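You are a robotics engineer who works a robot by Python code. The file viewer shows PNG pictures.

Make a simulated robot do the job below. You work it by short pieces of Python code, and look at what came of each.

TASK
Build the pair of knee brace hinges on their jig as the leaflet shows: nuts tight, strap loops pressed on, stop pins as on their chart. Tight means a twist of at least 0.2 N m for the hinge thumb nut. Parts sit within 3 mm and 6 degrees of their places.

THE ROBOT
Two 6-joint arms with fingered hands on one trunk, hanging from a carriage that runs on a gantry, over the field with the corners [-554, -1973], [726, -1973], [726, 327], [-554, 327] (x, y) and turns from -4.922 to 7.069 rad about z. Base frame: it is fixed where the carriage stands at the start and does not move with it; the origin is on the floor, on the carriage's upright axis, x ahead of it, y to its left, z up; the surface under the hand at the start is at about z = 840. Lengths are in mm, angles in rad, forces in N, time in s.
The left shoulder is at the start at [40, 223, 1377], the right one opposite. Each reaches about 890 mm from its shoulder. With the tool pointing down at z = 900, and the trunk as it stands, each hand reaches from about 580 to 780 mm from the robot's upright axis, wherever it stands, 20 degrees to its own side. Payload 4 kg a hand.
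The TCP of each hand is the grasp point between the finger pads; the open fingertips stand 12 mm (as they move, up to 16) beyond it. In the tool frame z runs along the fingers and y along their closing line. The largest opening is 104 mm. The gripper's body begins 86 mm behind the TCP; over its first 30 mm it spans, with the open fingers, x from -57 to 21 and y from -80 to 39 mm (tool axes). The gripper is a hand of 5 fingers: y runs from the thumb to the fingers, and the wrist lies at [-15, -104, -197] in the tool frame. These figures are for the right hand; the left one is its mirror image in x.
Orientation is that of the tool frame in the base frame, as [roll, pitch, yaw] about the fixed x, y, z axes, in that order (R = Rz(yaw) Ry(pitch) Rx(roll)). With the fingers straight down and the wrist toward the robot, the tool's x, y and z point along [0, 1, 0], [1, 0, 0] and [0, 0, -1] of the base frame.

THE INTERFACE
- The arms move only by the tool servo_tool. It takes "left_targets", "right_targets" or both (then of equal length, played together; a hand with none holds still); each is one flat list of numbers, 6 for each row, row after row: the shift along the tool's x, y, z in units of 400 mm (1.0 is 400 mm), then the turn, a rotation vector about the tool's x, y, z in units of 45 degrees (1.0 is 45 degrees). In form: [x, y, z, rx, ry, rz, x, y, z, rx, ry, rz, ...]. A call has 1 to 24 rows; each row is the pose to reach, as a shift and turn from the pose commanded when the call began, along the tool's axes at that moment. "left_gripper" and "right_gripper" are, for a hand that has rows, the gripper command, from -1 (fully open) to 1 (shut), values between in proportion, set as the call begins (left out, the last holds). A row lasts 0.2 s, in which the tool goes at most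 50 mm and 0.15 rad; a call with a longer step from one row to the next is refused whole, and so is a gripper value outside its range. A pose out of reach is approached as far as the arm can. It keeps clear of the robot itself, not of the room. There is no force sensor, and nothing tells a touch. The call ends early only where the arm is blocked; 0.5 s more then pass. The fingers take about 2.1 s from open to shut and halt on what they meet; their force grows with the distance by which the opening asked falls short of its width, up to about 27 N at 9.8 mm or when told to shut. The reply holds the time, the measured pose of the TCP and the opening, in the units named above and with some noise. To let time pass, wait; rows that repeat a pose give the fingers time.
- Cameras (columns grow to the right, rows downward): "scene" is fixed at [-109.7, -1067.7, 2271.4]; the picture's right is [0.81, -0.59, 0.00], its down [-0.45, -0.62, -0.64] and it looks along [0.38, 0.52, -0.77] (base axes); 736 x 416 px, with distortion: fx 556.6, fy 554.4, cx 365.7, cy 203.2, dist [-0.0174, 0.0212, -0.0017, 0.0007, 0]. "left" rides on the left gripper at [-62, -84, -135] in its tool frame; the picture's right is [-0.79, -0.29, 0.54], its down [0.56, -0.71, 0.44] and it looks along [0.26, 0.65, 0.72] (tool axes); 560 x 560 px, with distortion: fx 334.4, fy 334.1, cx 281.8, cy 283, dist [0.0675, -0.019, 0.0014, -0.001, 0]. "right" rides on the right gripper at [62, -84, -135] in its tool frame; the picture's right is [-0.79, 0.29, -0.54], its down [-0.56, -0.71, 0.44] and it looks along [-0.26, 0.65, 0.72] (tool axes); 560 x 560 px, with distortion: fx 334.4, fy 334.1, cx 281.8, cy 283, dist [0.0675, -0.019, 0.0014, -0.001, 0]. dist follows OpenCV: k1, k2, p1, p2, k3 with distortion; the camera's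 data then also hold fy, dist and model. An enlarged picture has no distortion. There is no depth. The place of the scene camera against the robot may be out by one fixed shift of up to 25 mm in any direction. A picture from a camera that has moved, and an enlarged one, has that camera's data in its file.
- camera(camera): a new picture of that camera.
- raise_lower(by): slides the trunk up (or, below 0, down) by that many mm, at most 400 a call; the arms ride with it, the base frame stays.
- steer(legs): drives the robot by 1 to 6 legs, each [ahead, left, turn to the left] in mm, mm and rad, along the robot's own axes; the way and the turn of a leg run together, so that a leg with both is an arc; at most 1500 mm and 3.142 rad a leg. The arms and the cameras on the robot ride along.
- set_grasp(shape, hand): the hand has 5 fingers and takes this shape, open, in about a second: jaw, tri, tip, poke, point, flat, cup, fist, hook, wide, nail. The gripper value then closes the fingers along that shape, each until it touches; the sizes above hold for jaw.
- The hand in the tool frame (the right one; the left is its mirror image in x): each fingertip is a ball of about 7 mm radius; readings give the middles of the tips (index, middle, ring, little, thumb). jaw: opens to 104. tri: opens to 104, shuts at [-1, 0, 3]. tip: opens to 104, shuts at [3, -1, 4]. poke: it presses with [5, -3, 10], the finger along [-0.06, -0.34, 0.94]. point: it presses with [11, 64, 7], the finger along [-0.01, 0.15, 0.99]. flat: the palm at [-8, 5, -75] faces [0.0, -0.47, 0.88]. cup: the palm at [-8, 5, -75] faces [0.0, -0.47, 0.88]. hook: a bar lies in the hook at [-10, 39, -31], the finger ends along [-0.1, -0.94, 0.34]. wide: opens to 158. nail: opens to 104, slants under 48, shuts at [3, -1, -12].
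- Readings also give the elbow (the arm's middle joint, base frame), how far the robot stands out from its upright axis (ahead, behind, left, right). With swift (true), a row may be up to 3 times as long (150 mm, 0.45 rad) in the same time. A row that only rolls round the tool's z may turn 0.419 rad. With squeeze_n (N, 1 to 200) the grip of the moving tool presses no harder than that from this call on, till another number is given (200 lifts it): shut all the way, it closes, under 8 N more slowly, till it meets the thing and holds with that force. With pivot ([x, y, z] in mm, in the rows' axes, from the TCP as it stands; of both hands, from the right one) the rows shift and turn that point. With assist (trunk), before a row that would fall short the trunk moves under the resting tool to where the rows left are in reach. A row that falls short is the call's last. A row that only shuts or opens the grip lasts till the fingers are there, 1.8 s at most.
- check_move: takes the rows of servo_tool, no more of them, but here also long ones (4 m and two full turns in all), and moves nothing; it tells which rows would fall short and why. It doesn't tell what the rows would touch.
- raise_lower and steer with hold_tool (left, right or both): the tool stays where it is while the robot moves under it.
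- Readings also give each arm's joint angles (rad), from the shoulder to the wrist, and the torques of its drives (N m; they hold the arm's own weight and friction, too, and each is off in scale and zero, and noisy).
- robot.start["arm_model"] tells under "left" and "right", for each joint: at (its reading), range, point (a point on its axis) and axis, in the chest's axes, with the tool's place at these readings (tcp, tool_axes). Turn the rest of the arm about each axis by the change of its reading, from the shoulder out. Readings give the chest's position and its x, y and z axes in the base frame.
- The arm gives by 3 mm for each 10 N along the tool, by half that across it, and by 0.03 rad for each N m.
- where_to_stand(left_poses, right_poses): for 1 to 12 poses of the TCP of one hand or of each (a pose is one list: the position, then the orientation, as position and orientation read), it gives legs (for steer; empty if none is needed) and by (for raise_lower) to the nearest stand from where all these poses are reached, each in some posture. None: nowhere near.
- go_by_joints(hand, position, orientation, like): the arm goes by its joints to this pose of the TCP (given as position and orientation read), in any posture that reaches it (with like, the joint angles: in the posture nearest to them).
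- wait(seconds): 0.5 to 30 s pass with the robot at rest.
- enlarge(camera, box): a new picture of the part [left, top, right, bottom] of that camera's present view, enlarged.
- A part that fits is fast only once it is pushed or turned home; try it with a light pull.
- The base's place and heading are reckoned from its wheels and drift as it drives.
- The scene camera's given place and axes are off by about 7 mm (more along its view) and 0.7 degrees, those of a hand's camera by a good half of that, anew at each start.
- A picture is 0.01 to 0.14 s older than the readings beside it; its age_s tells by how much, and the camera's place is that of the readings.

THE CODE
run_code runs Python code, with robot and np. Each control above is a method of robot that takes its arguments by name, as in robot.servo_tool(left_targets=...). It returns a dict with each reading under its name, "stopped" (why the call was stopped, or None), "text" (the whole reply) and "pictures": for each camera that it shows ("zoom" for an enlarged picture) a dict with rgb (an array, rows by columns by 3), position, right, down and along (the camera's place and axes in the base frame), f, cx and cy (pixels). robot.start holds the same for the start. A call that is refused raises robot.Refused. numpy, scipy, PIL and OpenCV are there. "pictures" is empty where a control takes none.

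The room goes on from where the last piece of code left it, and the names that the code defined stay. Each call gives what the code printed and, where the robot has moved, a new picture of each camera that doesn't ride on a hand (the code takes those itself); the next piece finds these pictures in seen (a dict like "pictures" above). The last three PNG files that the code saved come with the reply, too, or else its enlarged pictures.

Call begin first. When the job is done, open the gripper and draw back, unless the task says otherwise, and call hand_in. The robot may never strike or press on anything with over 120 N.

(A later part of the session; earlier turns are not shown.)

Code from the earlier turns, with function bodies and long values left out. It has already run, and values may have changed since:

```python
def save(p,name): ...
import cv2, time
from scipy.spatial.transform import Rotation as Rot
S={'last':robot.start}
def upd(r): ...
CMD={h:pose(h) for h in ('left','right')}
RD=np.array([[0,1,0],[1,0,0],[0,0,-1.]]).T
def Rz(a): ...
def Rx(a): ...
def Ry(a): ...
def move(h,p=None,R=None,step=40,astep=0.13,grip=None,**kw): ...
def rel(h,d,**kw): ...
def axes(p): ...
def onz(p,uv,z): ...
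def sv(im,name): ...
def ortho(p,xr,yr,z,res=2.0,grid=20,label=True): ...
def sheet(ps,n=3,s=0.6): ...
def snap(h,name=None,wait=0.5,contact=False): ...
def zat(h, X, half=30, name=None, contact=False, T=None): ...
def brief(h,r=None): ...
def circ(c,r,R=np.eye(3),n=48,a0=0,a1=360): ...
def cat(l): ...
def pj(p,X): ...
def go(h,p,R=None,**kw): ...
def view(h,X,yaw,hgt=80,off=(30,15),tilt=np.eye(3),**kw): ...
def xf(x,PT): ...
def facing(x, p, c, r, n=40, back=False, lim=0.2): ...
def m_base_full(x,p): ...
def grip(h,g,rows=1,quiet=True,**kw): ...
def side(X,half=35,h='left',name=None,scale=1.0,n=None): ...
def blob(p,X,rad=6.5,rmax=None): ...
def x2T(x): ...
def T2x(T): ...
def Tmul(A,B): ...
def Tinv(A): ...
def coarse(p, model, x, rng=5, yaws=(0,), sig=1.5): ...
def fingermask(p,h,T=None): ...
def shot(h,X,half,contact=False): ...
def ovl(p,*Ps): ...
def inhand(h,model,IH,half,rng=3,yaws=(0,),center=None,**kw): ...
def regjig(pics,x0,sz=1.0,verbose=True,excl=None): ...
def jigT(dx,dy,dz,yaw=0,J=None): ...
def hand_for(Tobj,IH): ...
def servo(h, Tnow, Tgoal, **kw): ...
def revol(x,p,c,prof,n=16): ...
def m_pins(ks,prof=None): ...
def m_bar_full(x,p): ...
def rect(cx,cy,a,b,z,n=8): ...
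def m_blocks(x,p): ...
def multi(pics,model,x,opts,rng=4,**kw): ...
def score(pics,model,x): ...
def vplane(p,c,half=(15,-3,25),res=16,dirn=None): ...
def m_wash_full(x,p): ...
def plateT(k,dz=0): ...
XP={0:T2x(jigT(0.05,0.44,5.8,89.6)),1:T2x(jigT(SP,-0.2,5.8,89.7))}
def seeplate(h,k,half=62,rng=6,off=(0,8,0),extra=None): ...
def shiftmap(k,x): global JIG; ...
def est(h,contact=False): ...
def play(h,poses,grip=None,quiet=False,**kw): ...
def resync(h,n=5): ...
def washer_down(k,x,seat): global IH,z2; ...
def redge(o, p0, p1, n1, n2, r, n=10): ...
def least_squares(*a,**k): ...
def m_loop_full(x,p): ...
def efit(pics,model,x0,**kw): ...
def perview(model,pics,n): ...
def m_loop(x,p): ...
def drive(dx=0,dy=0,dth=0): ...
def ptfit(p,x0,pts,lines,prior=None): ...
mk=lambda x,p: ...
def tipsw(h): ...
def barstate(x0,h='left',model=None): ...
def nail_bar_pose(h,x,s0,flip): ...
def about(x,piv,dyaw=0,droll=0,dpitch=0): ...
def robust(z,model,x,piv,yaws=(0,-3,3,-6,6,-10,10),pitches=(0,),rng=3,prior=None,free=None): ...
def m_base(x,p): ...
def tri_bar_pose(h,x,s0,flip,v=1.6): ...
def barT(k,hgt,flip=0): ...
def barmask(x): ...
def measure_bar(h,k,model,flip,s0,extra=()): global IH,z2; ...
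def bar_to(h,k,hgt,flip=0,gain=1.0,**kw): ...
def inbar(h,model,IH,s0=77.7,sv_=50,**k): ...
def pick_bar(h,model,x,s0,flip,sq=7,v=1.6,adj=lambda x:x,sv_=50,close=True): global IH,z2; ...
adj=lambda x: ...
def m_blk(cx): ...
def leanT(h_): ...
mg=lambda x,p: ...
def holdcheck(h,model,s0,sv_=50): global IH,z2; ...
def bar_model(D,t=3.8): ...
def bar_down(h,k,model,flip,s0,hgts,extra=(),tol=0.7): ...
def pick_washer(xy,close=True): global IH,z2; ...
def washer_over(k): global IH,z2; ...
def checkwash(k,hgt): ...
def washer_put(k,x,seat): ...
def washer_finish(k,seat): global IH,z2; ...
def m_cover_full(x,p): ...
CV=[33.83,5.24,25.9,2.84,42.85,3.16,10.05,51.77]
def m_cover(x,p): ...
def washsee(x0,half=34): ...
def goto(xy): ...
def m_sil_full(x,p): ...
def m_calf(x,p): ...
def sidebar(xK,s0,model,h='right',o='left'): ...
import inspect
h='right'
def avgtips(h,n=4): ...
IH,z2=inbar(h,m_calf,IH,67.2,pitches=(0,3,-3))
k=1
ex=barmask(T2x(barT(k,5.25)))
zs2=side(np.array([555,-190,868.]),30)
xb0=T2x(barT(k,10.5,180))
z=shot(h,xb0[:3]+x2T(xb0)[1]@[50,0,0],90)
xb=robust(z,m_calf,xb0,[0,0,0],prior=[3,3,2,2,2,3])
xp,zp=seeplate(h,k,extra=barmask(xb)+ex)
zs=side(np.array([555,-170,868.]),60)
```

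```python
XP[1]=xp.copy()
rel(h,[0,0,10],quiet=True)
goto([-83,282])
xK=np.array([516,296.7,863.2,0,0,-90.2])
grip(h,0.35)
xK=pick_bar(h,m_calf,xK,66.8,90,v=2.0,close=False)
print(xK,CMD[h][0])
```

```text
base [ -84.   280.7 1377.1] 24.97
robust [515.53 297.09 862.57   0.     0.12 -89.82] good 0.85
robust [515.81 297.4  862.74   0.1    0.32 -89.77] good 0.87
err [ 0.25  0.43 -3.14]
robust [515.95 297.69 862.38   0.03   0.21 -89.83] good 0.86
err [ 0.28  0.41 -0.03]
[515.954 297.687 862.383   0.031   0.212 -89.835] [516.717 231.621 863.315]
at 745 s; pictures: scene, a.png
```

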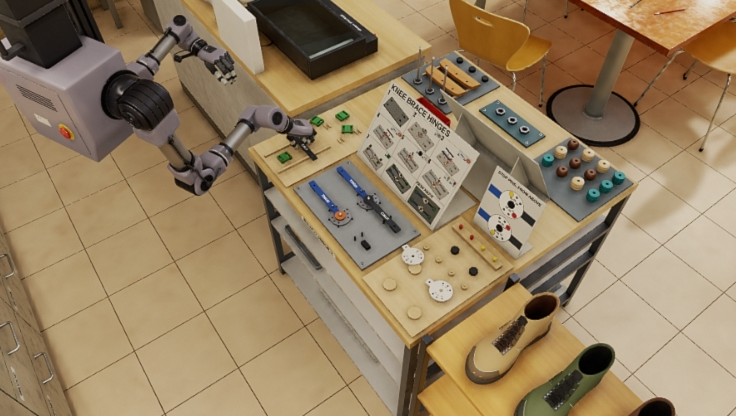

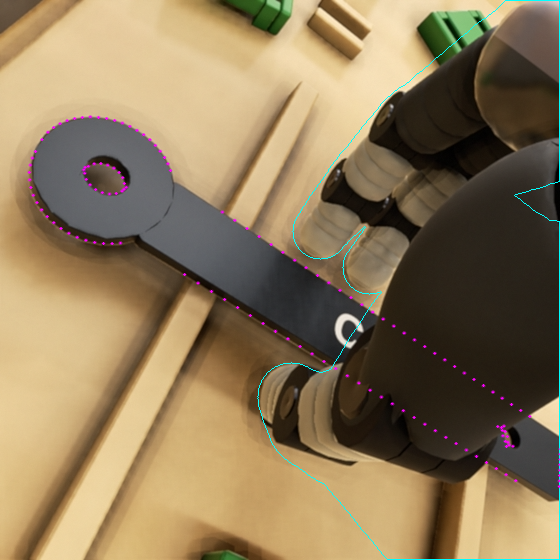

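```python
grip(h,1.0,squeeze_n=7,quiet=False); brief(h)
IH=Tmul(Tinv(est(h)),x2T(xK))
IH,z2=inbar(h,m_calf,IH,67.2); a=z2['ov']
rel(h,[0,0,6],step=2,quiet=True); upd(robot.wait(seconds=0.5))
IH,z2=inbar(h,m_calf,IH,67.2,pitches=(0,3,-3))
zs=side(T2x(Tmul(est(h),IH))[:3]+[0,-67,0],22)
sv(np.hstack([z2['ov'],zs['up']]),'a.png'); print(S['last']['right_fingertips'])
```

```text
grip 1.0 w 15.6 [[7.4, 13.2, 4.5], [-9.6, 14.0, 3.5], [-27.0, -4.3, -66.3], [-42.8, -7.7, -70.5], [0.4, -16.6, 3.5]]
right t 748.2 cmd [516.7 231.6 863.3] fk-cmd [-0.5 -1.5 -0. ] [-0.1  0.1 -0. ] w 15.6  
robust [517.24 297.71 862.18   0.52  -0.11 -91.25] good 0.88
change [0.02 1.28 0.23] [-0.49 -0.36  1.41] tips [[58.6, 13.9, -3.3], [75.6, 15.1, -2.4], [66.3, -15.7, -2.7]]
robust [516.39 297.7  867.82  -0.7   -0.89 -90.88] good 0.93
change [-0.17 -0.84  0.33] [ 1.24 -0.77 -0.37] tips [[58.4, 14.5, -3.5], [75.4, 15.6, -2.8], [66.0, -15.2, -3.6]]
[[7.4, 13.2, 4.5], [-9.6, 14.0, 3.5], [-27.0, -4.3, -66.3], [-42.8, -7.7, -70.5], [0.4, -16.6, 3.5]]
at 750 s; pictures: scene, a.png
```

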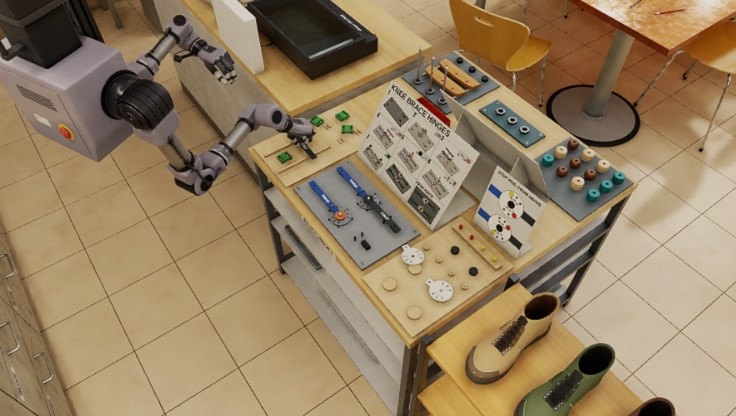

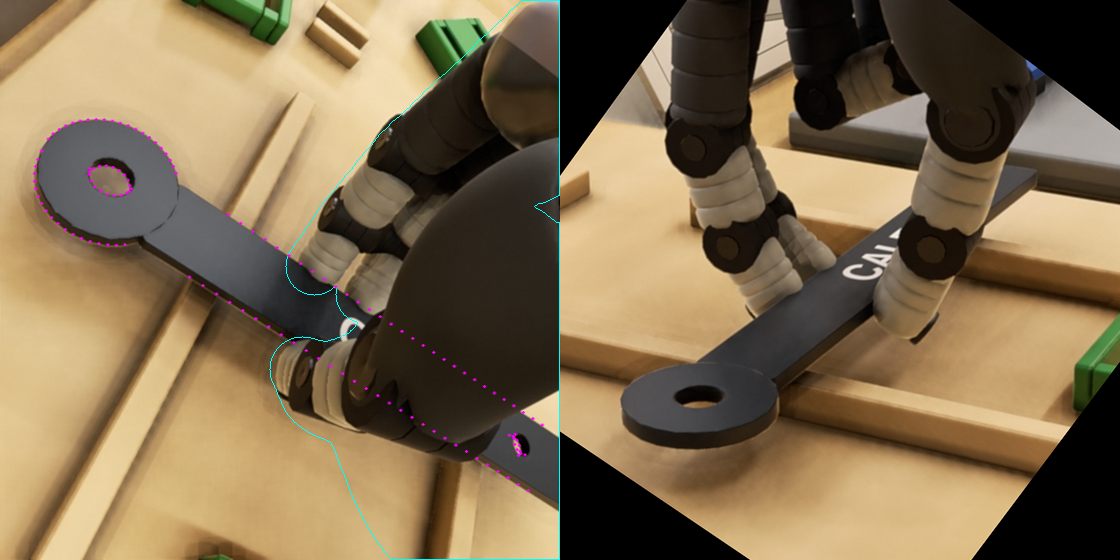

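```python
rel(h,[0,0,38],step=5,quiet=True); upd(robot.wait(seconds=0.5))
holdcheck(h,m_calf,67.2)
goto([-120,80]); holdcheck(h,m_calf,67.2)
goto([-156,-137]); holdcheck(h,m_calf,67.2)
k=0
xb=T2x(Tmul(est(h),IH)); print(xb.round(1))
ex=barmask(T2x(barT(k,5.25)))
xp,z=seeplate(h,k,extra=barmask(xb)+ex)
print(xp-XP[k]); sv(z['ov'],'a.png')
```

```text
robust [516.24 297.73 905.92  -0.37  -0.85 -90.9 ] good 0.96
change [-0.03 -0.12 -0.05] [-0.33  0.05  0.01] tips [[58.4, 14.6, -3.6], [75.4, 15.7, -2.8], [66.0, -15.1, -3.5]]
base [-120.1   82.8 1377.1] 24.97
robust [480.42  99.73 905.55   0.03  -0.93 -90.97] good 0.97
change [0.06 0.22 0.37] [-0.4  -0.09  0.05] tips [[58.4, 14.4, -3.4], [75.4, 15.5, -2.7], [66.0, -15.3, -3.1]]
base [-156.4 -135.7 1377.1] 24.88
robust [ 441.2  -120.19  907.21    0.89    0.38  -89.02] good 0.92
change [-0.5  -2.91 -1.72] [-0.86  1.34 -2.01] tips [[59.5, 14.8, -3.3], [75.5, 15.7, -2.9], [66.7, -15.7, -2.9]]
[ 441.2 -120.2  907.2    0.9    0.4  -89. ]
fit [ 445.02 -120.7   859.32    0.      0.     89.51] n 82 good 1.0 med 0.026
[ 0.477 -0.626 -0.144  0.     0.    -0.088]
at 757 s; pictures: scene, a.png
```

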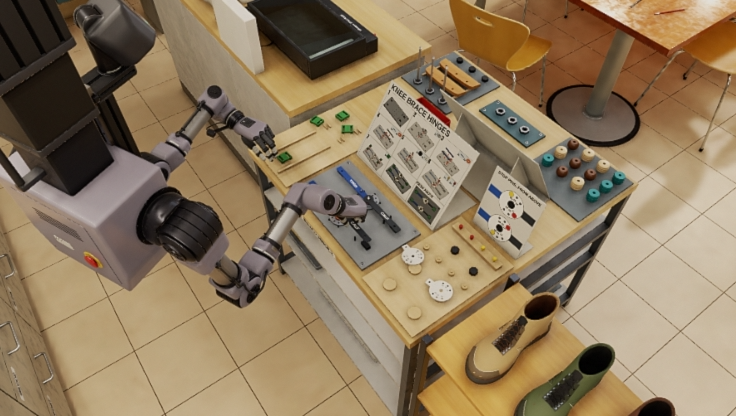

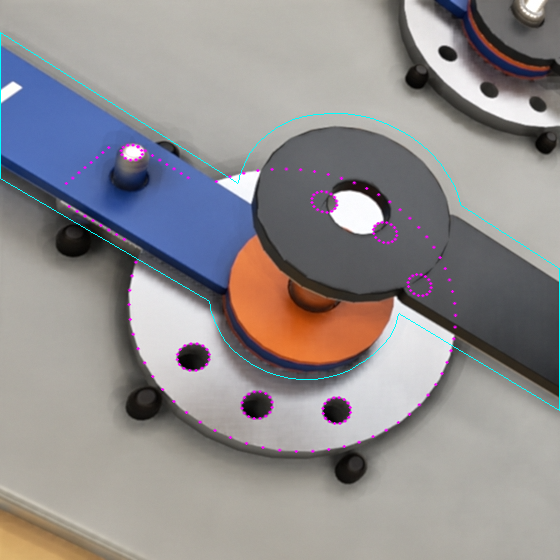

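```python
shiftmap(k,xp)
d=measure_bar(h,k,m_calf,180,67.2,ex)
d=bar_down(h,k,m_calf,180,67.2,[34,28],ex,tol=0.5)
```

```text
map shift [ 0.48 -0.63 -0.14]
bar-plate [-3.93  0.5  48.03  0.82  0.33  1.45] q 0.96 1.0
bar-plate [ 1.61  0.27 33.28  0.01 -0.79 -1.46] q 0.95 1.0
bar-plate [ 0.68  0.29 33.56  0.07 -0.39 -0.52] q 0.96 1.0
bar-plate [-0.47  0.57 34.24  0.02 -0.21 -0.1 ] q 0.95 1.0
bar-plate [-0.68 -1.01 29.76 -0.97  1.95  1.9 ] q 0.95 1.0
bar-plate [ 0.97  0.65 28.1  -1.6  -0.17 -1.36] q 0.95 1.0
bar-plate [ 0.92 -0.1  27.72 -0.35 -0.2  -0.42] q 0.97 1.0
right t 765.5 cmd [ 445.9 -187.   887. ] fk-cmd [-0.  -0.2  0.4] [-0.3  0.2  0. ] w 16.2
at 765 s; pictures: scene, a.png
```

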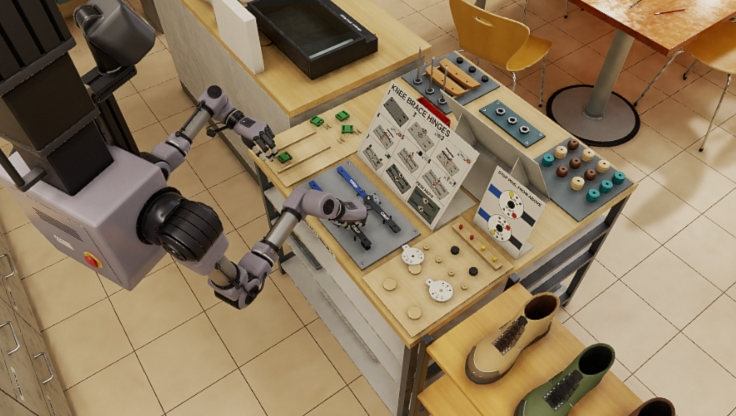

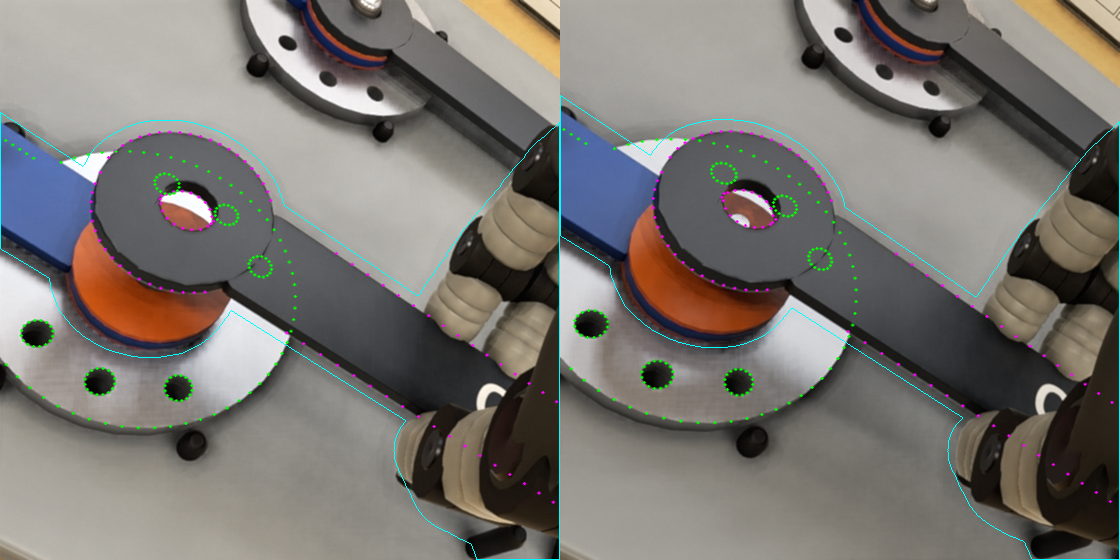

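```python
L=[]
for i in range(3):
    IHi,zi=inbar(h,m_calf,IH,67.2,sv_=62); L.append(T2x(Tmul(est(h),IHi))); upd(robot.wait(seconds=0.5))
xb=np.median(L,0); IH=Tmul(Tinv(est(h)),x2T(xb)); print(xb.round(2))
def meas_fixed(h,k,model,flip,extra=()):
    global IH,z2
    x=T2x(Tmul(est(h),IH)); z=shot(h,x[:3]+x2T(x)[1]@[15,0,-6],55)
    zb=dict(z); zb['mask']=z['mask'].copy()
    cv2.fillConvexPoly(zb['mask'],cv2.convexHull(pj(z,np.vstack([circ(x[:3],8)[0],circ(x[:3]+[0,0,10],5)[0],circ(x[:3]-[0,0,4],8)[0]])).astype(np.int32)),0)
    xb_=efit([zb],model,x,free=[0,1],search=(0.8,0.5,0.3),verbose=False); qb=S['q']
    zq=dict(z); zq['mask']=z['mask'].copy()
    for P in barmask(xb_)+[circ(XP[k][:3]+[0,0,1],19)[0]]+list(extra): cv2.fillConvexPoly(zq['mask'],cv2.convexHull(pj(z,P).astype(np.int32)),0)
    xp_=efit([zq],m_base,XP[k],free=[0,1,2,5],search=(2,1,0.6,0.4),prior=[9,9,0.3,1,1,0.5],verbose=False); qp=S['q']
    z['x']=xb_; z['xp']=xp_; z['ov']=ovl(zq,model(xb_,z)[0],m_base(xp_,z)[0]); z2=z
    d=xb_-xp_; d[5]=(d[5]-flip+180)%360-180
    print('bar-plate',d.round(2),'slip',(xb_-x)[:2].round(2),'q',round(qb,2),round(qp,2)); return d
ims=[]
d=meas_fixed(h,k,m_calf,180,ex)
for hgt in [27,27,22,18.5]:
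    bar_to(h,k,hgt,180,gain=0.8); d=meas_fixed(h,k,m_calf,180,ex); ims.append(z2['ov'])
sv(sheet(ims[-3:],3,1),'a.png'); brief(h)
```

```text
robust [ 445.53 -120.9   886.84   -0.36   -0.    -90.84] good 0.95
change [0.01 0.11 0.12] [ 0.01  0.2  -0.09] tips [[58.7, 15.2, -2.8], [75.5, 15.7, -2.8], [65.9, -15.4, -3.6]]
robust [ 445.56 -120.89  886.79   -0.31   -0.03  -90.85] good 0.97
change [0.02 0.14 0.17] [-0.04  0.17 -0.07] tips [[58.7, 15.2, -2.8], [75.5, 15.7, -2.8], [65.9, -15.4, -3.5]]
robust [ 445.55 -120.89  886.8    -0.34   -0.04  -90.86] good 0.97
change [0.02 0.13 0.15] [-0.02  0.16 -0.06] tips [[58.7, 15.2, -2.8], [75.5, 15.7, -2.9], [65.9, -15.4, -3.6]]
[ 445.55 -120.89  886.8    -0.34   -0.03  -90.85]
bar-plate [ 0.75 -0.08 27.53 -0.34 -0.03 -0.33] slip [-0.36 -0.07] q 0.89 1.0
bar-plate [ 0.82  0.44 27.62 -0.08  0.06 -0.37] slip [0.32 0.09] q 0.55 1.0
bar-plate [-0.04 -0.08 26.73 -0.    0.02  0.06] slip [0.33 0.1 ] q 0.57 1.0
bar-plate [-0.34  0.49 21.82  0.    0.    0.07] slip [ 0.9  -0.12] q 0.38 0.99
bar-plate [-0.25 -0.21 18.36 -0.01 -0.01  0.07] slip [ 0.34 -0.17] q 0.49 1.0
right t 771.9 cmd [ 445.5 -187.6  877.9] fk-cmd [-0.8  0.4 -0. ] [0.2 0.2 0.1] w 15.7
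at 772 s; pictures: scene, a.png
```

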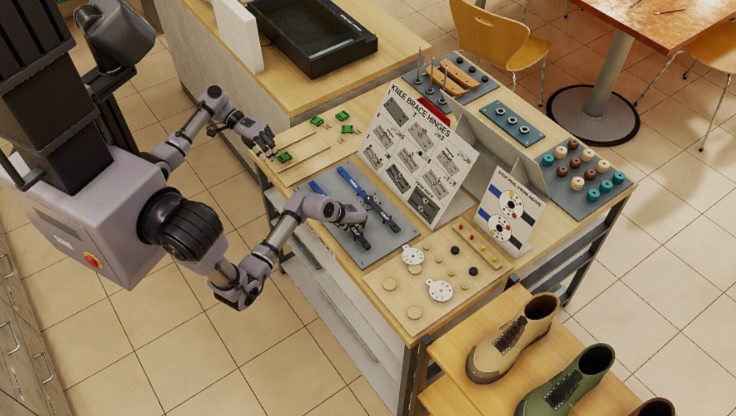

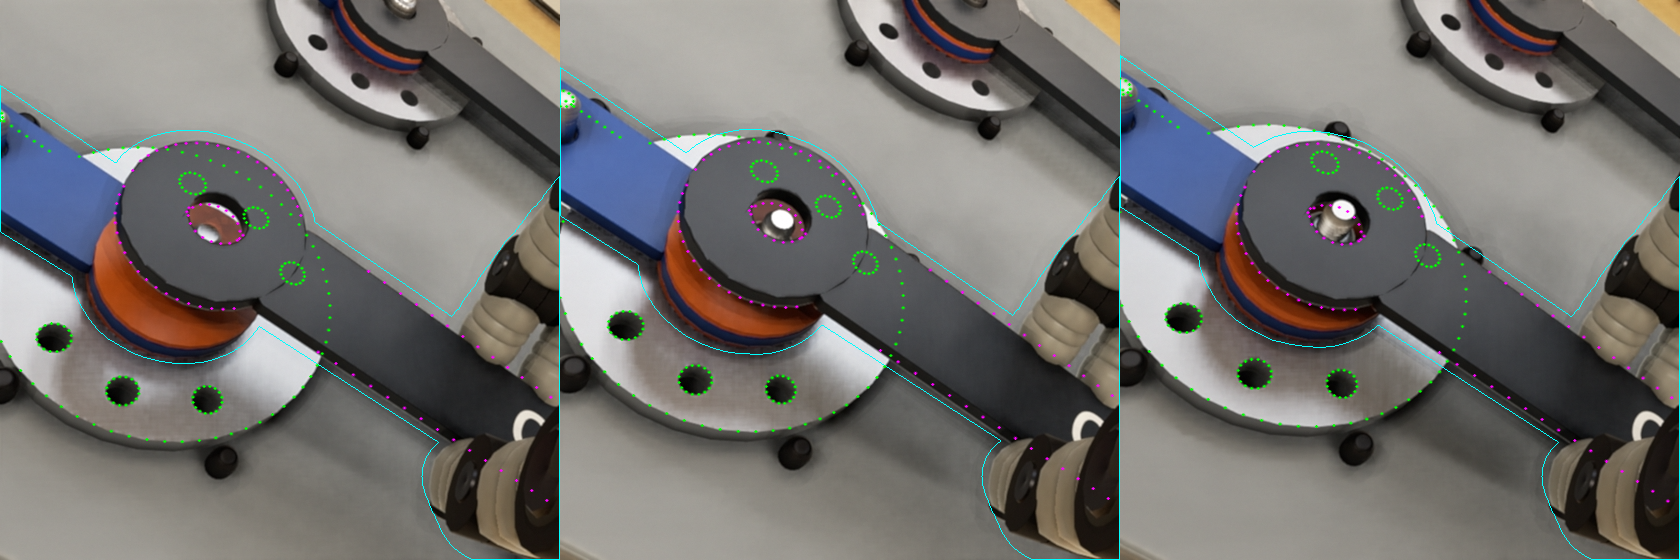

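```python
ims=[]
for dz in [-2.2,-2.2]:
    rel(h,[0,0,dz],step=1.1,quiet=True); upd(robot.wait(seconds=0.5)); d=meas_fixed(h,k,m_calf,180,ex); ims.append(z2['rgb']); brief(h)
zs=side(XP[k][:3]+[0,-25,10],45)
sv(np.hstack(ims+[zs['up']]),'a.png'); print(S['last']['right_fingertips'])
```

```text
bar-plate [-0.12  0.17 16.49 -0.03  0.    0.08] slip [0.43 0.08] q 0.32 1.0
right t 773.1 cmd [ 445.5 -187.6  875.7] fk-cmd [-1.6  0.3 -0.3] [ 0.3  0.3 -0. ] w 16.1  
bar-plate [ 0.13  0.16 14.11 -0.02 -0.02  0.09] slip [-0.06  0.62] q 0.35 1.0
right t 774.6 cmd [ 445.5 -187.6  873.5] fk-cmd [-0.8 -0.6 -0.7] [0.1 0.3 0.1] w 11.7  
[[5.6, 11.0, 2.7], [-10.0, 10.0, 2.9], [-27.0, -4.3, -66.3], [-42.8, -7.7, -70.5], [-1.1, -13.7, 3.3]]
at 775 s; pictures: scene, a.png
```

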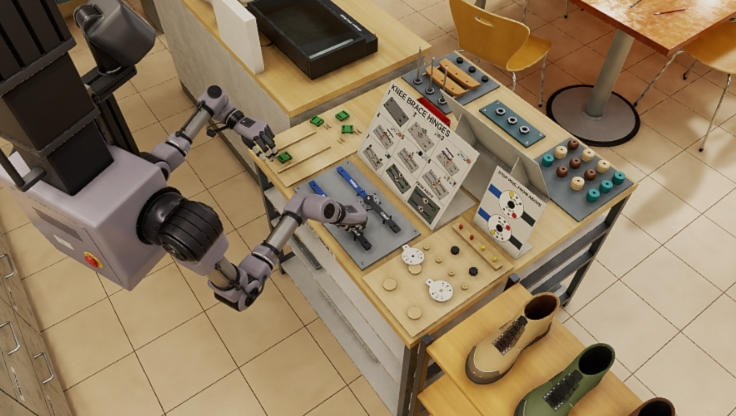

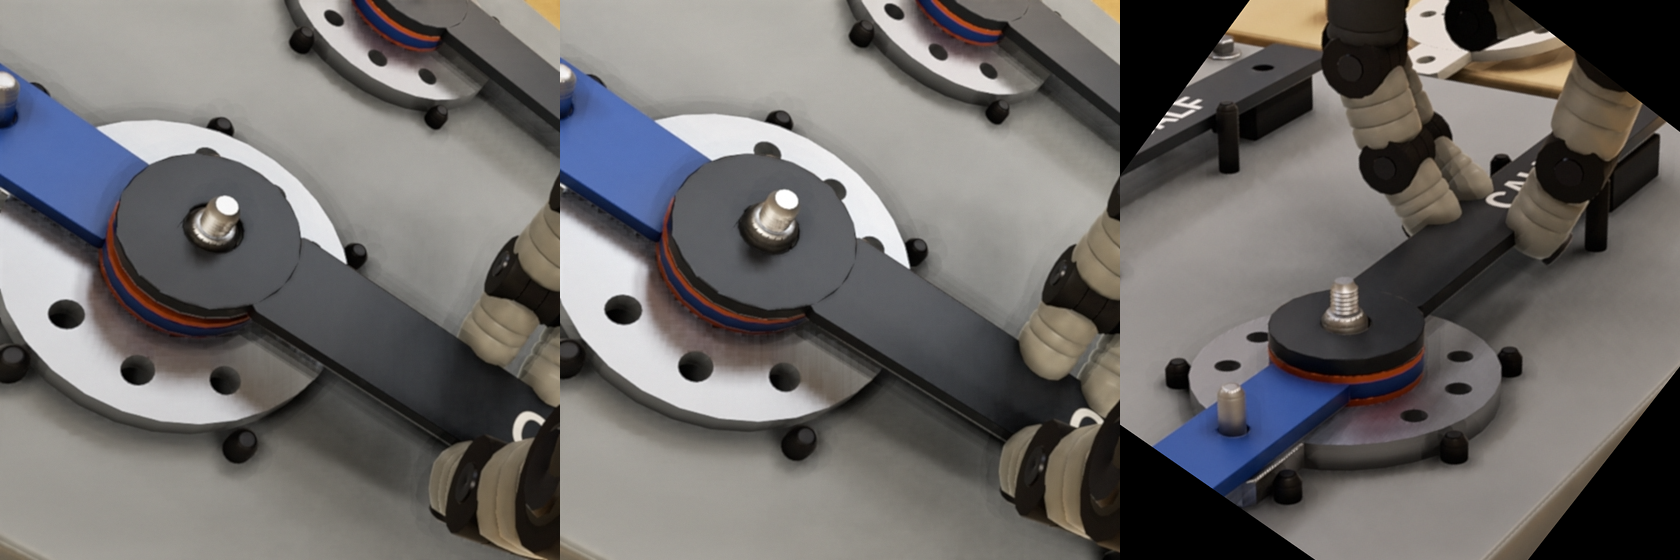

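```python
grip(h,0.4); rel(h,[0,0,10],step=4,quiet=True); rel(h,[0,0,20],quiet=True); upd(robot.wait(seconds=0.5)); brief(h)
xb0=T2x(barT(k,10.5,180))
z=shot(h,xb0[:3]+x2T(xb0)[1]@[50,0,0],90)
xb=robust(z,m_calf,xb0,[0,0,0],prior=[3,3,2,2,2,3]); 
xp,zp=seeplate(h,k,extra=barmask(xb)+ex)
print((xb-xp).round(2))
zs=side(np.array([445,-170,868.]),60)
sv(np.hstack([ovl(z,m_calf(xb,z)[0]),zp['ov'],zs['up']]),'a.png')
```

```text
right t 778.8 cmd [ 445.5 -187.6  903.5] fk-cmd [-1.4 -0.4 -0.4] [0.2 0.3 0.1] w 32.9  
robust [ 445.45 -121.01  870.12   -0.82    0.58  -89.49] good 0.79
fit [ 445.18 -121.05  859.21    0.      0.     89.49] n 114 good 1.0 med 0.038
[   0.27    0.05   10.92   -0.82    0.58 -178.98]
at 779 s; pictures: scene, a.png
```

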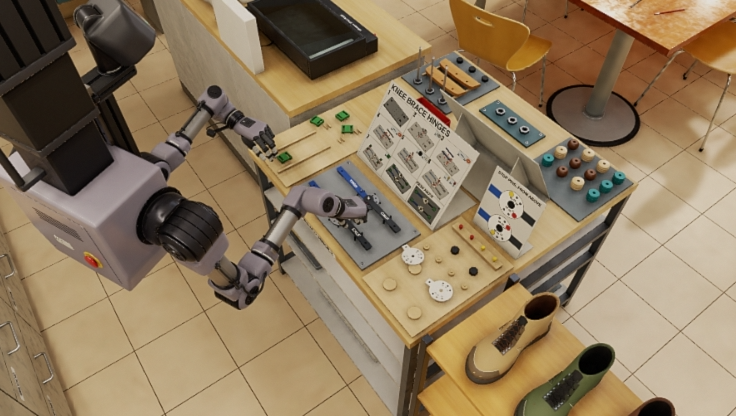

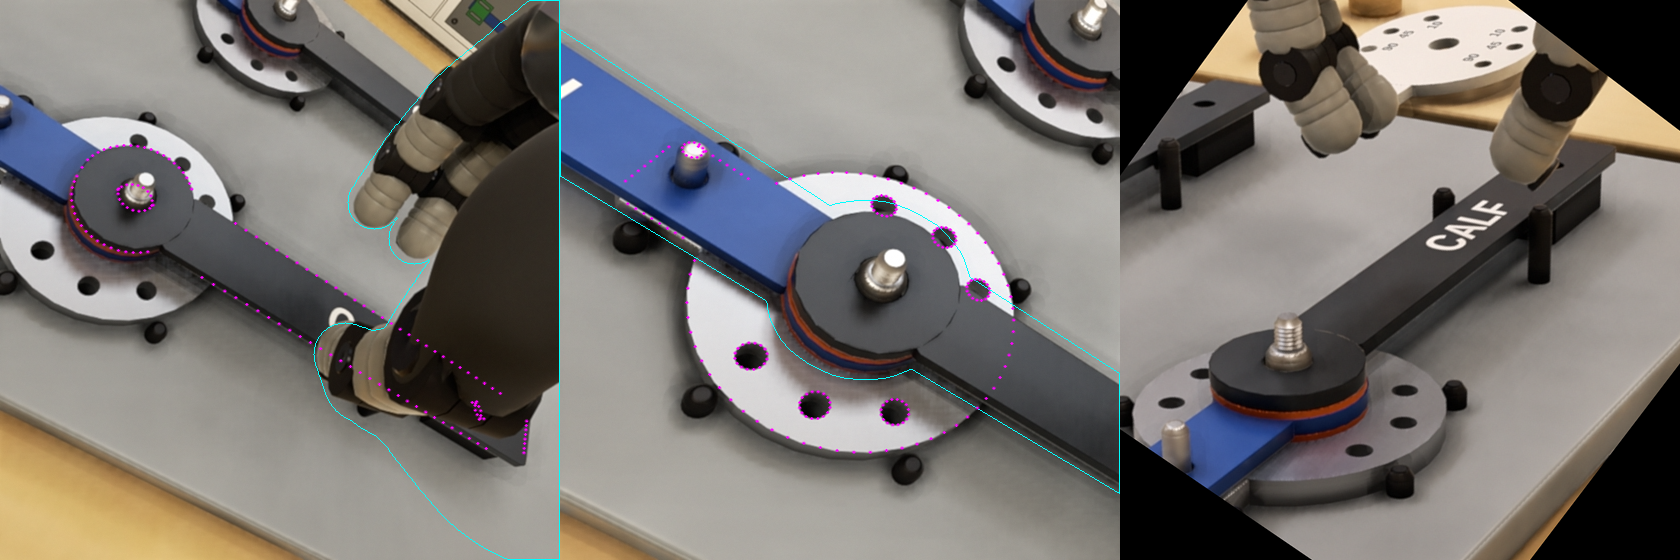

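```python
XP[0]=xp.copy()
rel(h,[0,0,70],quiet=True)
drive(0,0,-np.radians(25))
print(CMD['right'][0],CMD['left'][0])
goto([0,-100])
print(CMD['right'][0],CMD['left'][0], np.degrees(Rot.from_matrix(CMD['right'][1]@RD.T).as_rotvec()))
grip(h,-0.7)
view(h,[535,-385,860],0,hgt=80,off=(10,0))
p=snap(h); save(p,'a.png'); print(CMD[h][0])
```

```text
base [-156.2 -135.4 1377.1] 0.0
[ 368.033 -435.693  973.502] [ 395.346 -110.93  1000.   ]
base [  -3.1 -101.3 1377.1] 0.1
[ 521.643 -400.701  973.502] [ 548.403  -75.892 1000.   ] [ -1.133  -2.706 -24.235]
[ 535. -395.  940.]
at 789 s; pictures: scene, a.png
```

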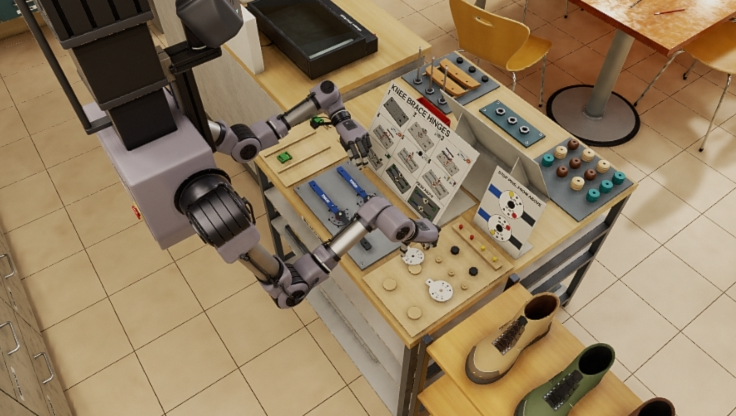

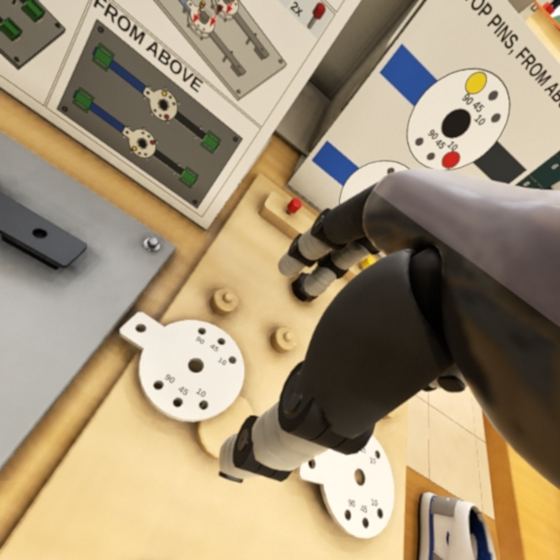

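```python
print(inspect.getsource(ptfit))
zr=shot(h,[540,-365,860],62)
go('left',[480,-200,960],Rz(-75)@Ry(-35)@RD,quiet=True); upd(robot.wait(seconds=0.5))
zl=side([540,-365,860],62)
sv(np.hstack([zr['rgb'],zl['rgb'],zl['up']]),'a.png')
```

```text
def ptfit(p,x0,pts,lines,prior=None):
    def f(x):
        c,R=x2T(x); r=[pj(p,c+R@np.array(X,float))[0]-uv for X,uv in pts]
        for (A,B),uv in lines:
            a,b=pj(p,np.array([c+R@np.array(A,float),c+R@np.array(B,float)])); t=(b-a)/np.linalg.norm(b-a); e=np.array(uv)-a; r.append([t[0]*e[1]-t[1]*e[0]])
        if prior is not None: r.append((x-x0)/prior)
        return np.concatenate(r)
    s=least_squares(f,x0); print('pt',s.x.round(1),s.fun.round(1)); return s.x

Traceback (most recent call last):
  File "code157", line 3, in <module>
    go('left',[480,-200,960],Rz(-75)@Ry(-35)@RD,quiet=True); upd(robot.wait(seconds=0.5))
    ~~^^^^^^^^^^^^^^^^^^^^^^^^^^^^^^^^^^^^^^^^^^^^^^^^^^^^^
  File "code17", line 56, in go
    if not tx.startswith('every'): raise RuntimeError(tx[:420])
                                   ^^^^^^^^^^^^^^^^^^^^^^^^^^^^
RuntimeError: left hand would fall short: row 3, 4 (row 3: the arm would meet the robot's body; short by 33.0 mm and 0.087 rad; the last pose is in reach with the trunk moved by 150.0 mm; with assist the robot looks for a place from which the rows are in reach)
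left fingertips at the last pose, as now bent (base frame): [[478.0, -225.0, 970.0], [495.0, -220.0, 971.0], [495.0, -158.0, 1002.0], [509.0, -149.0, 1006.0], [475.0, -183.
at 789 s; pictures: scene, 1590_zoom.png
```

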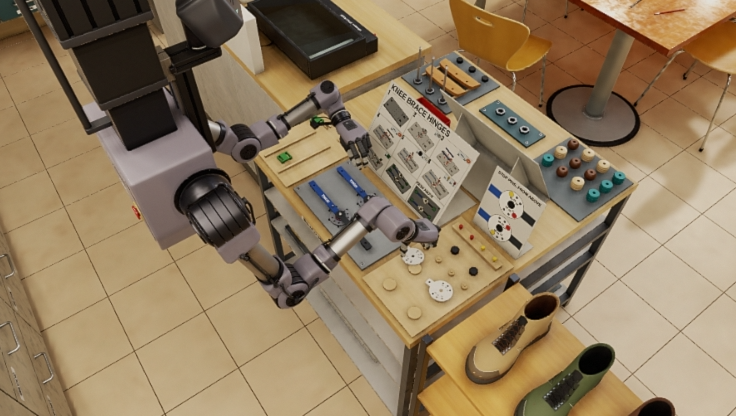

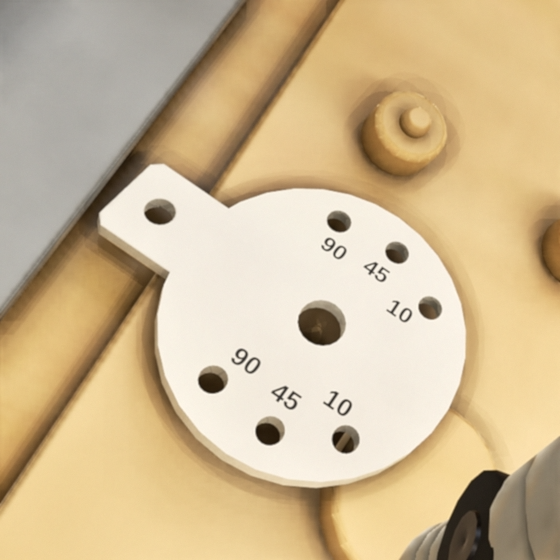

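```python
def hp(a,r=25.9): return [r*np.cos(np.radians(a)),r*np.sin(np.radians(a)),0]
x0=ptfit(zr,np.array([540,-372,856,0,0,85.]),[([0,0,0],(321.5,322)),([42.85,0,0],(160,211)),(hp(-65),(339,221)),(hp(-100),(397,252)),(hp(-135),(430,307)),(hp(65),(212,379)),(hp(100),(270,431)),(hp(135),(345,439))],[])
xC1=efit([zr],m_cover,x0,search=(1,0.6,0.4))
go('left',[500,-20,965],Rz(-75)@Ry(-35)@RD,quiet=True); upd(robot.wait(seconds=0.5))
zl=side(xC1[:3],62)
sv(np.hstack([ovl(zr,m_cover(xC1,zr)[0]),ovl(zl,m_cover(xC1,zl)[0]),zl['up']]),'a.png')
```

```text
pt [ 537.6 -378.3  859.5    3.4    8.7   81.7] [ 0.2  0.2 -0.2 -0.  -0.  -0.2  0.  -0.1  0.   0.3  0.5  0.3 -0.5 -0.5  0.1 -0. ]
fit [ 537.51 -378.2   859.81    3.99    8.66   81.82] n 216 good 0.99 med 0.029
at 791 s; pictures: scene, a.png
```

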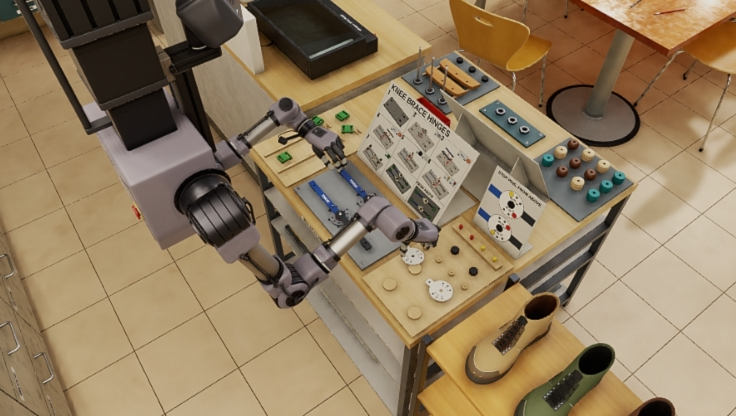

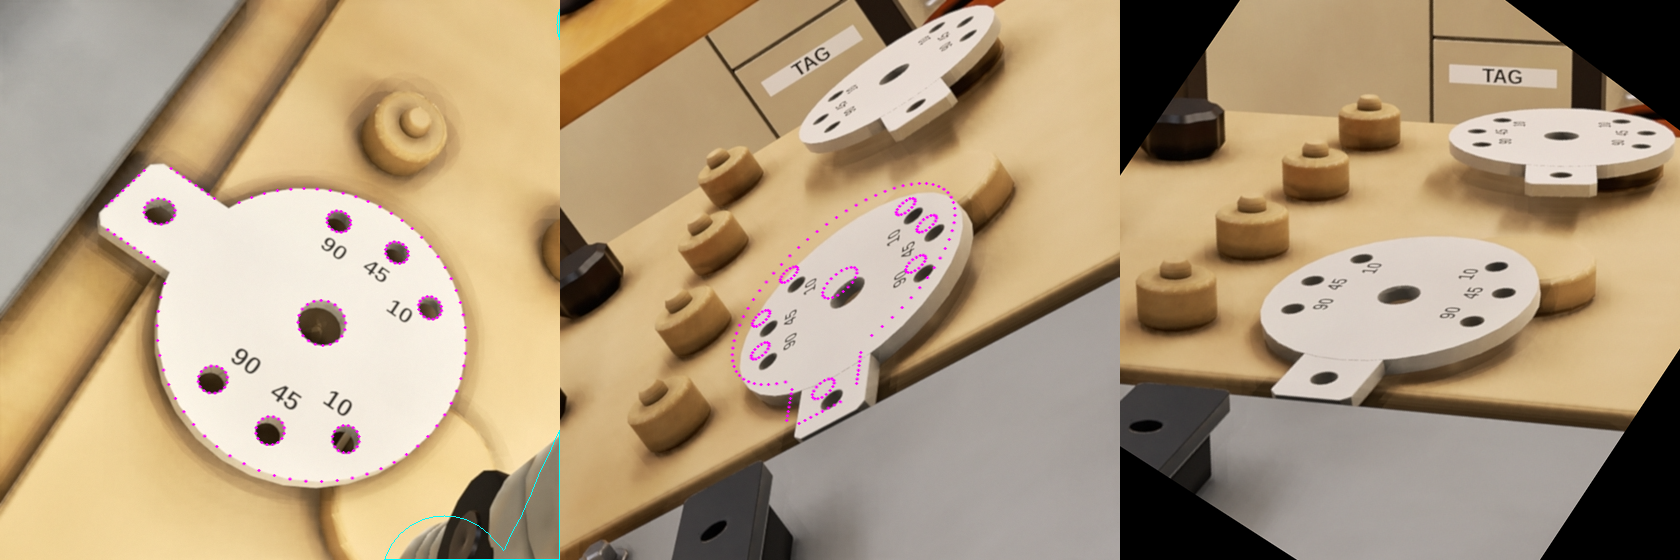

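```python
for g in (-0.55,-0.25):
    r=grip(h,g); print(g,r['right_width'],np.array(r['right_fingertips'])[[0,1,4]].tolist())
grip(h,-0.5)
print(onz(zr,(417,121),864),onz(zr,(404,125),861.5), onz(zr,(366,130),858),onz(zr,(447,132),858))
im=ortho(snap(h),(470,620),(-450,-310),857,res=4,grid=20)
sv(im,'a.png')
```

```text
-0.55 81.2 [[9.9, 46.7, 3.9], [-10.0, 46.8, 4.1], [0.3, -48.1, 2.2]]
-0.25 65.1 [[8.5, 39.5, 4.2], [-10.3, 38.7, 3.9], [-0.3, -40.0, 2.9]]
[ 593.243 -374.909  864.   ] [ 591.782 -372.92   861.5  ] [ 586.683 -365.73   858.   ] [ 599.721 -384.359  858.   ]
at 796 s; pictures: scene, a.png
```

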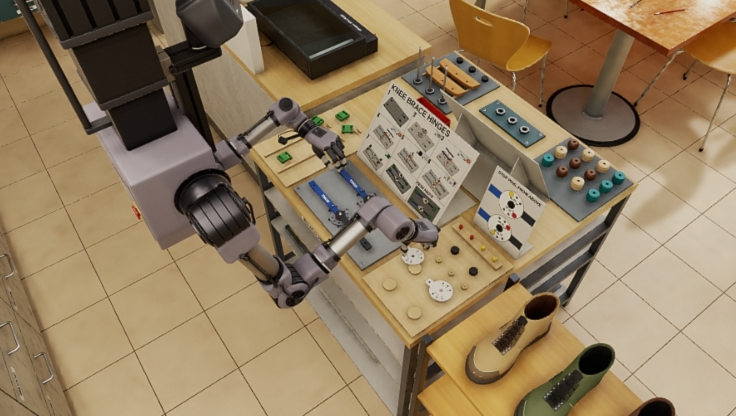

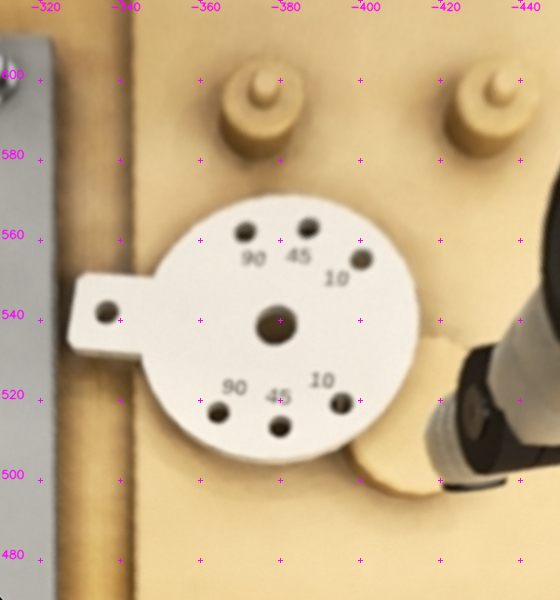

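```python
def disc_pose(x,ang,v=2.3):
    c,R=x2T(x); Rg=R@Rz(ang)@RD@Rx(-0.8)
    return c+R@[0,0,-v]-Rg@np.array([-0.7,0,3.5]),Rg
def seecover(h,x,rng=3,half=62,prior=(3,3,3,3,3,3)):
    z=shot(h,x[:3]+x2T(x)[1]@[8,0,0],half)
    x1=efit([z],m_cover,coarse(z,m_cover,x,rng=rng) if rng else x,search=(1.5,0.8,0.5,0.3),prior=prior)
    z['ov']=ovl(z,m_cover(x1,z)[0]); return x1,z
pg,Rg=disc_pose(xC1,-115); n=x2T(xC1)[1][:,2]
go(h,pg+n*45,Rg,quiet=True); upd(robot.wait(seconds=0.5))
x1,za=seecover(h,xC1)
pg,Rg=disc_pose(x1,-115); n=x2T(x1)[1][:,2]
go(h,pg+n*16,Rg,quiet=True,step=10); upd(robot.wait(seconds=0.5))
x1,zb=seecover(h,x1)
zl=side(x1[:3],62)
sv(np.hstack([za['ov'],zb['ov'],zl['up']]),'a.png'); brief(h)
```

```text
fit [ 537.65 -378.11  858.31    3.96    9.1    80.78] n 195 good 0.96 med 0.03
fit [ 538.4  -378.28  858.43    4.09    9.     80.76] n 171 good 0.96 med 0.025
right t 799.5 cmd [ 539.6 -375.   875.1] fk-cmd [-1.4  0.6  1.5] [ 0.5 -0.3  1.1] w 78.7
at 799 s; pictures: scene, a.png
```

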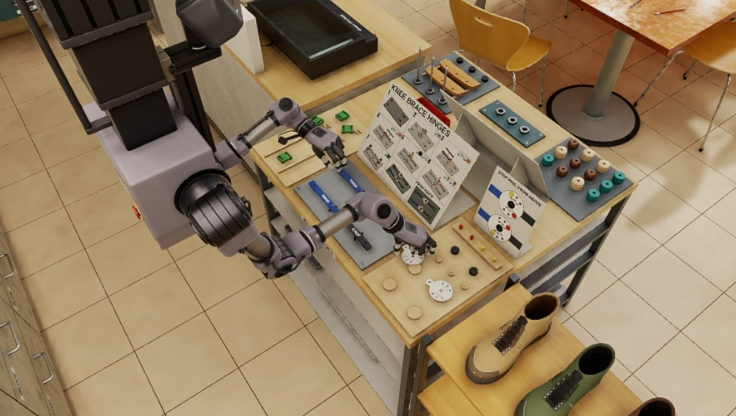

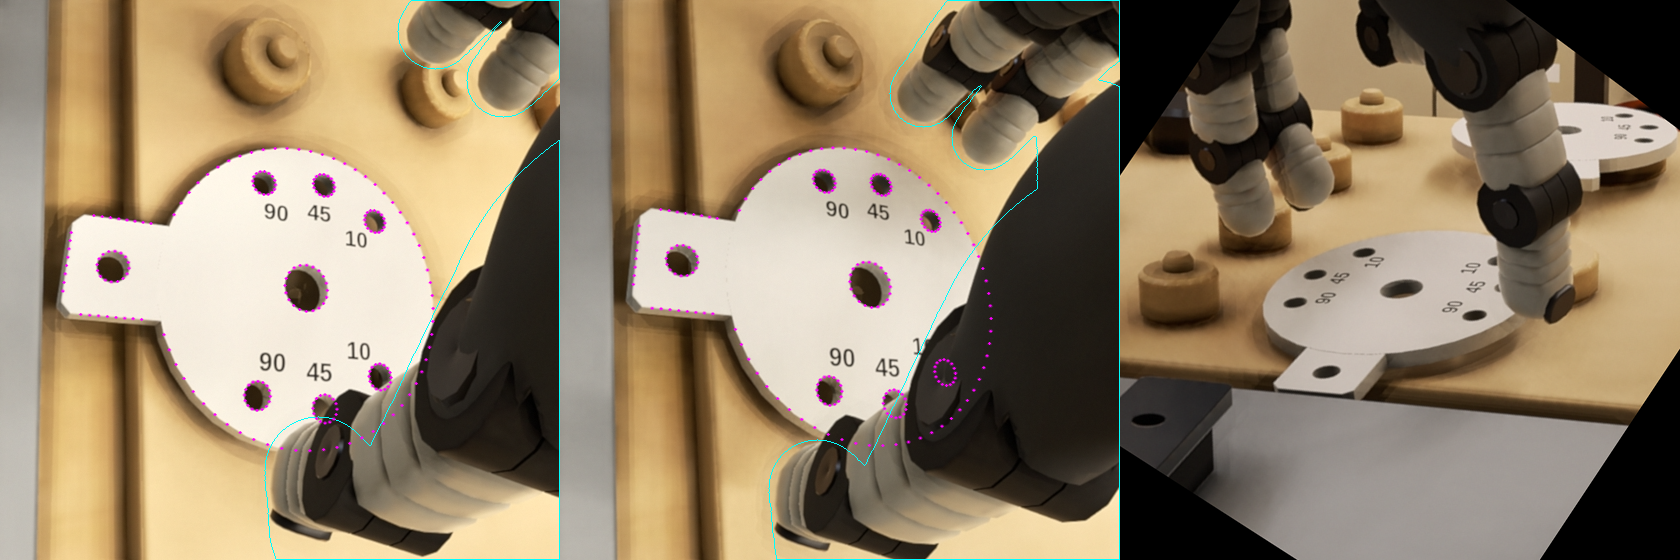

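```python
resync(h,n=2)
x1,zb=seecover(h,x1)
zl=side(x1[:3],55)
xl=efit([zl],m_cover,coarse(zl,m_cover,x1,rng=6),free=[0,1,2],search=(1.5,0.8,0.5),prior=[3,1,3,1,1,1])
def m_thick(x,p):
    c,R=x2T(x[:6]); o=R.T@(p['position']-c); a=np.degrees(np.arctan2(o[1],o[0]))
    return xf(x,cat([circ([0,0,-x[6]],CV[0],n=14,a0=25,a1=70),circ([0,0,-x[6]],CV[0],n=14,a0=-70,a1=-25)]))
for t0 in (3.5,4.5,5.5): xt=efit([zl],m_thick,np.r_[xl,t0],free=[6],search=(1,0.5))
tw=tipsw(h)+(xl-x1)[:3]
sv(np.hstack([zb['ov'],ovl(zl,m_cover(xl,zl)[0],m_thick(xt,zl)[0],np.vstack([circ(t,7,axes(zl))[0] for t in tw]))]),'a.png')
print(((tipsw(h)-x1[:3])@x2T(x1)[1]).round(1))
```

```text
resync right [-1.13  0.53  1.43] [ 0.67 -0.15  1.01] read [-0.86  0.56  1.56] [ 0.68 -0.13  0.99]
fit [ 537.51 -377.68  859.63    4.07    8.4    81.6 ] n 171 good 0.98 med 0.026
fit [ 536.13 -373.25  858.18    4.07    8.4    81.6 ] n 216 good 0.74 med 0.109
fit [ 536.13 -373.25  858.18    4.07    8.4    81.6     3.58] n 28 good 0.82 med 0.077
fit [ 536.13 -373.25  858.18    4.07    8.4    81.6     3.58] n 28 good 0.82 med 0.077
fit [ 536.13 -373.25  858.18    4.07    8.4    81.6     6.44] n 28 good 0.46 med 0.149
[[-10.1 -45.4  13.4]
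 [-27.4 -36.7  13.8]
 [ 20.6  43.   13.2]]
at 799 s; pictures: a.png
```

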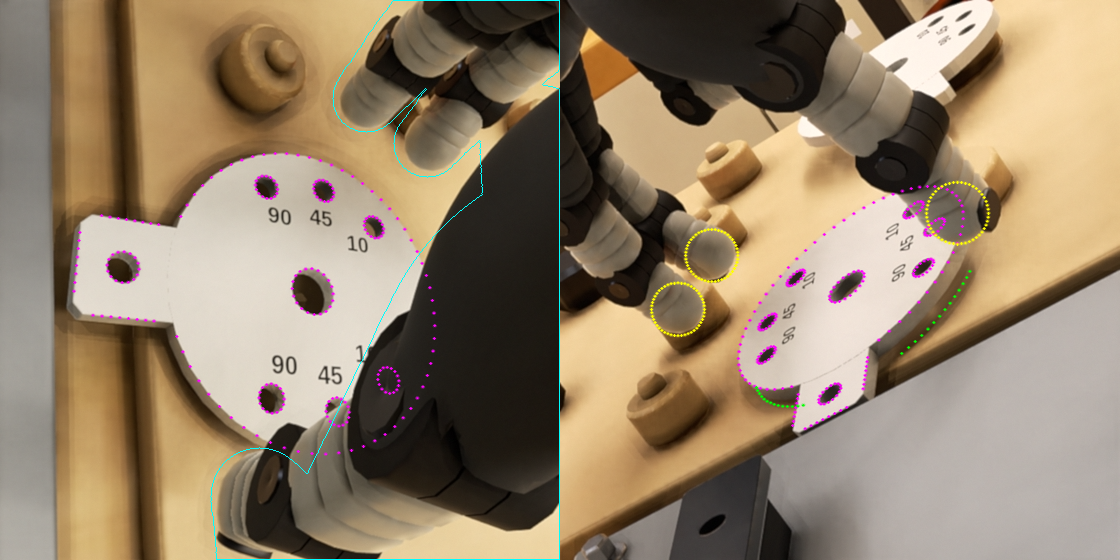

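```python
def disc_down(h,x,ang,v=2.0):
    pg,Rg=disc_pose(x,ang,v); n=x2T(x)[1][:,2]
    move(h,pg+n*4,Rg,quiet=True,step=5); upd(robot.wait(seconds=0.5))
    for it in range(3):
        x,z=seecover(h,x,rng=0); assert S['q']>0.75
        pg,Rg=disc_pose(x,ang,v); e=pg-z['T'][0]; print('err',e.round(2),'tips',((tipsw(h)-x[:3])@x2T(x)[1]).round(1).tolist()); brief(h)
        if it and abs(e[2])<0.4 and np.abs(e[:2]).max()<1: break
        rel(h,e,step=3,quiet=True); upd(robot.wait(seconds=0.5))
    return x,z
x1,zb=disc_down(h,x1,-115)
zl=side(x1[:3],55)
sv(np.hstack([zb['ov'],zl['up']]),'a.png')
```

```text
fit [ 536.98 -377.45  859.47    4.18    8.45   81.87] n 160 good 0.99 med 0.024
err [-0.91 -0.2  -4.15] tips [[-10.9, -46.9, 1.8], [-28.1, -38.1, 2.2], [20.6, 41.2, 1.8]]
right t 801.0 cmd [ 538.4 -376.3  864.9] fk-cmd [ 0.1 -0.7  0.2] [-0.2 -0.2 -0.2] w 78.7  
fit [ 536.75 -377.41  859.34    4.25    8.36   81.9 ] n 156 good 0.99 med 0.028
err [-0.1  -0.13  0.08] tips [[-9.5, -46.6, -2.2], [-27.7, -37.6, -2.0], [21.0, 41.7, -2.5]]
right t 802.3 cmd [ 537.4 -376.5  860.8] fk-cmd [-0.7  0.4 -1.1] [-0.1 -0.2 -0.2] w 78.7
at 802 s; pictures: scene, a.png
```

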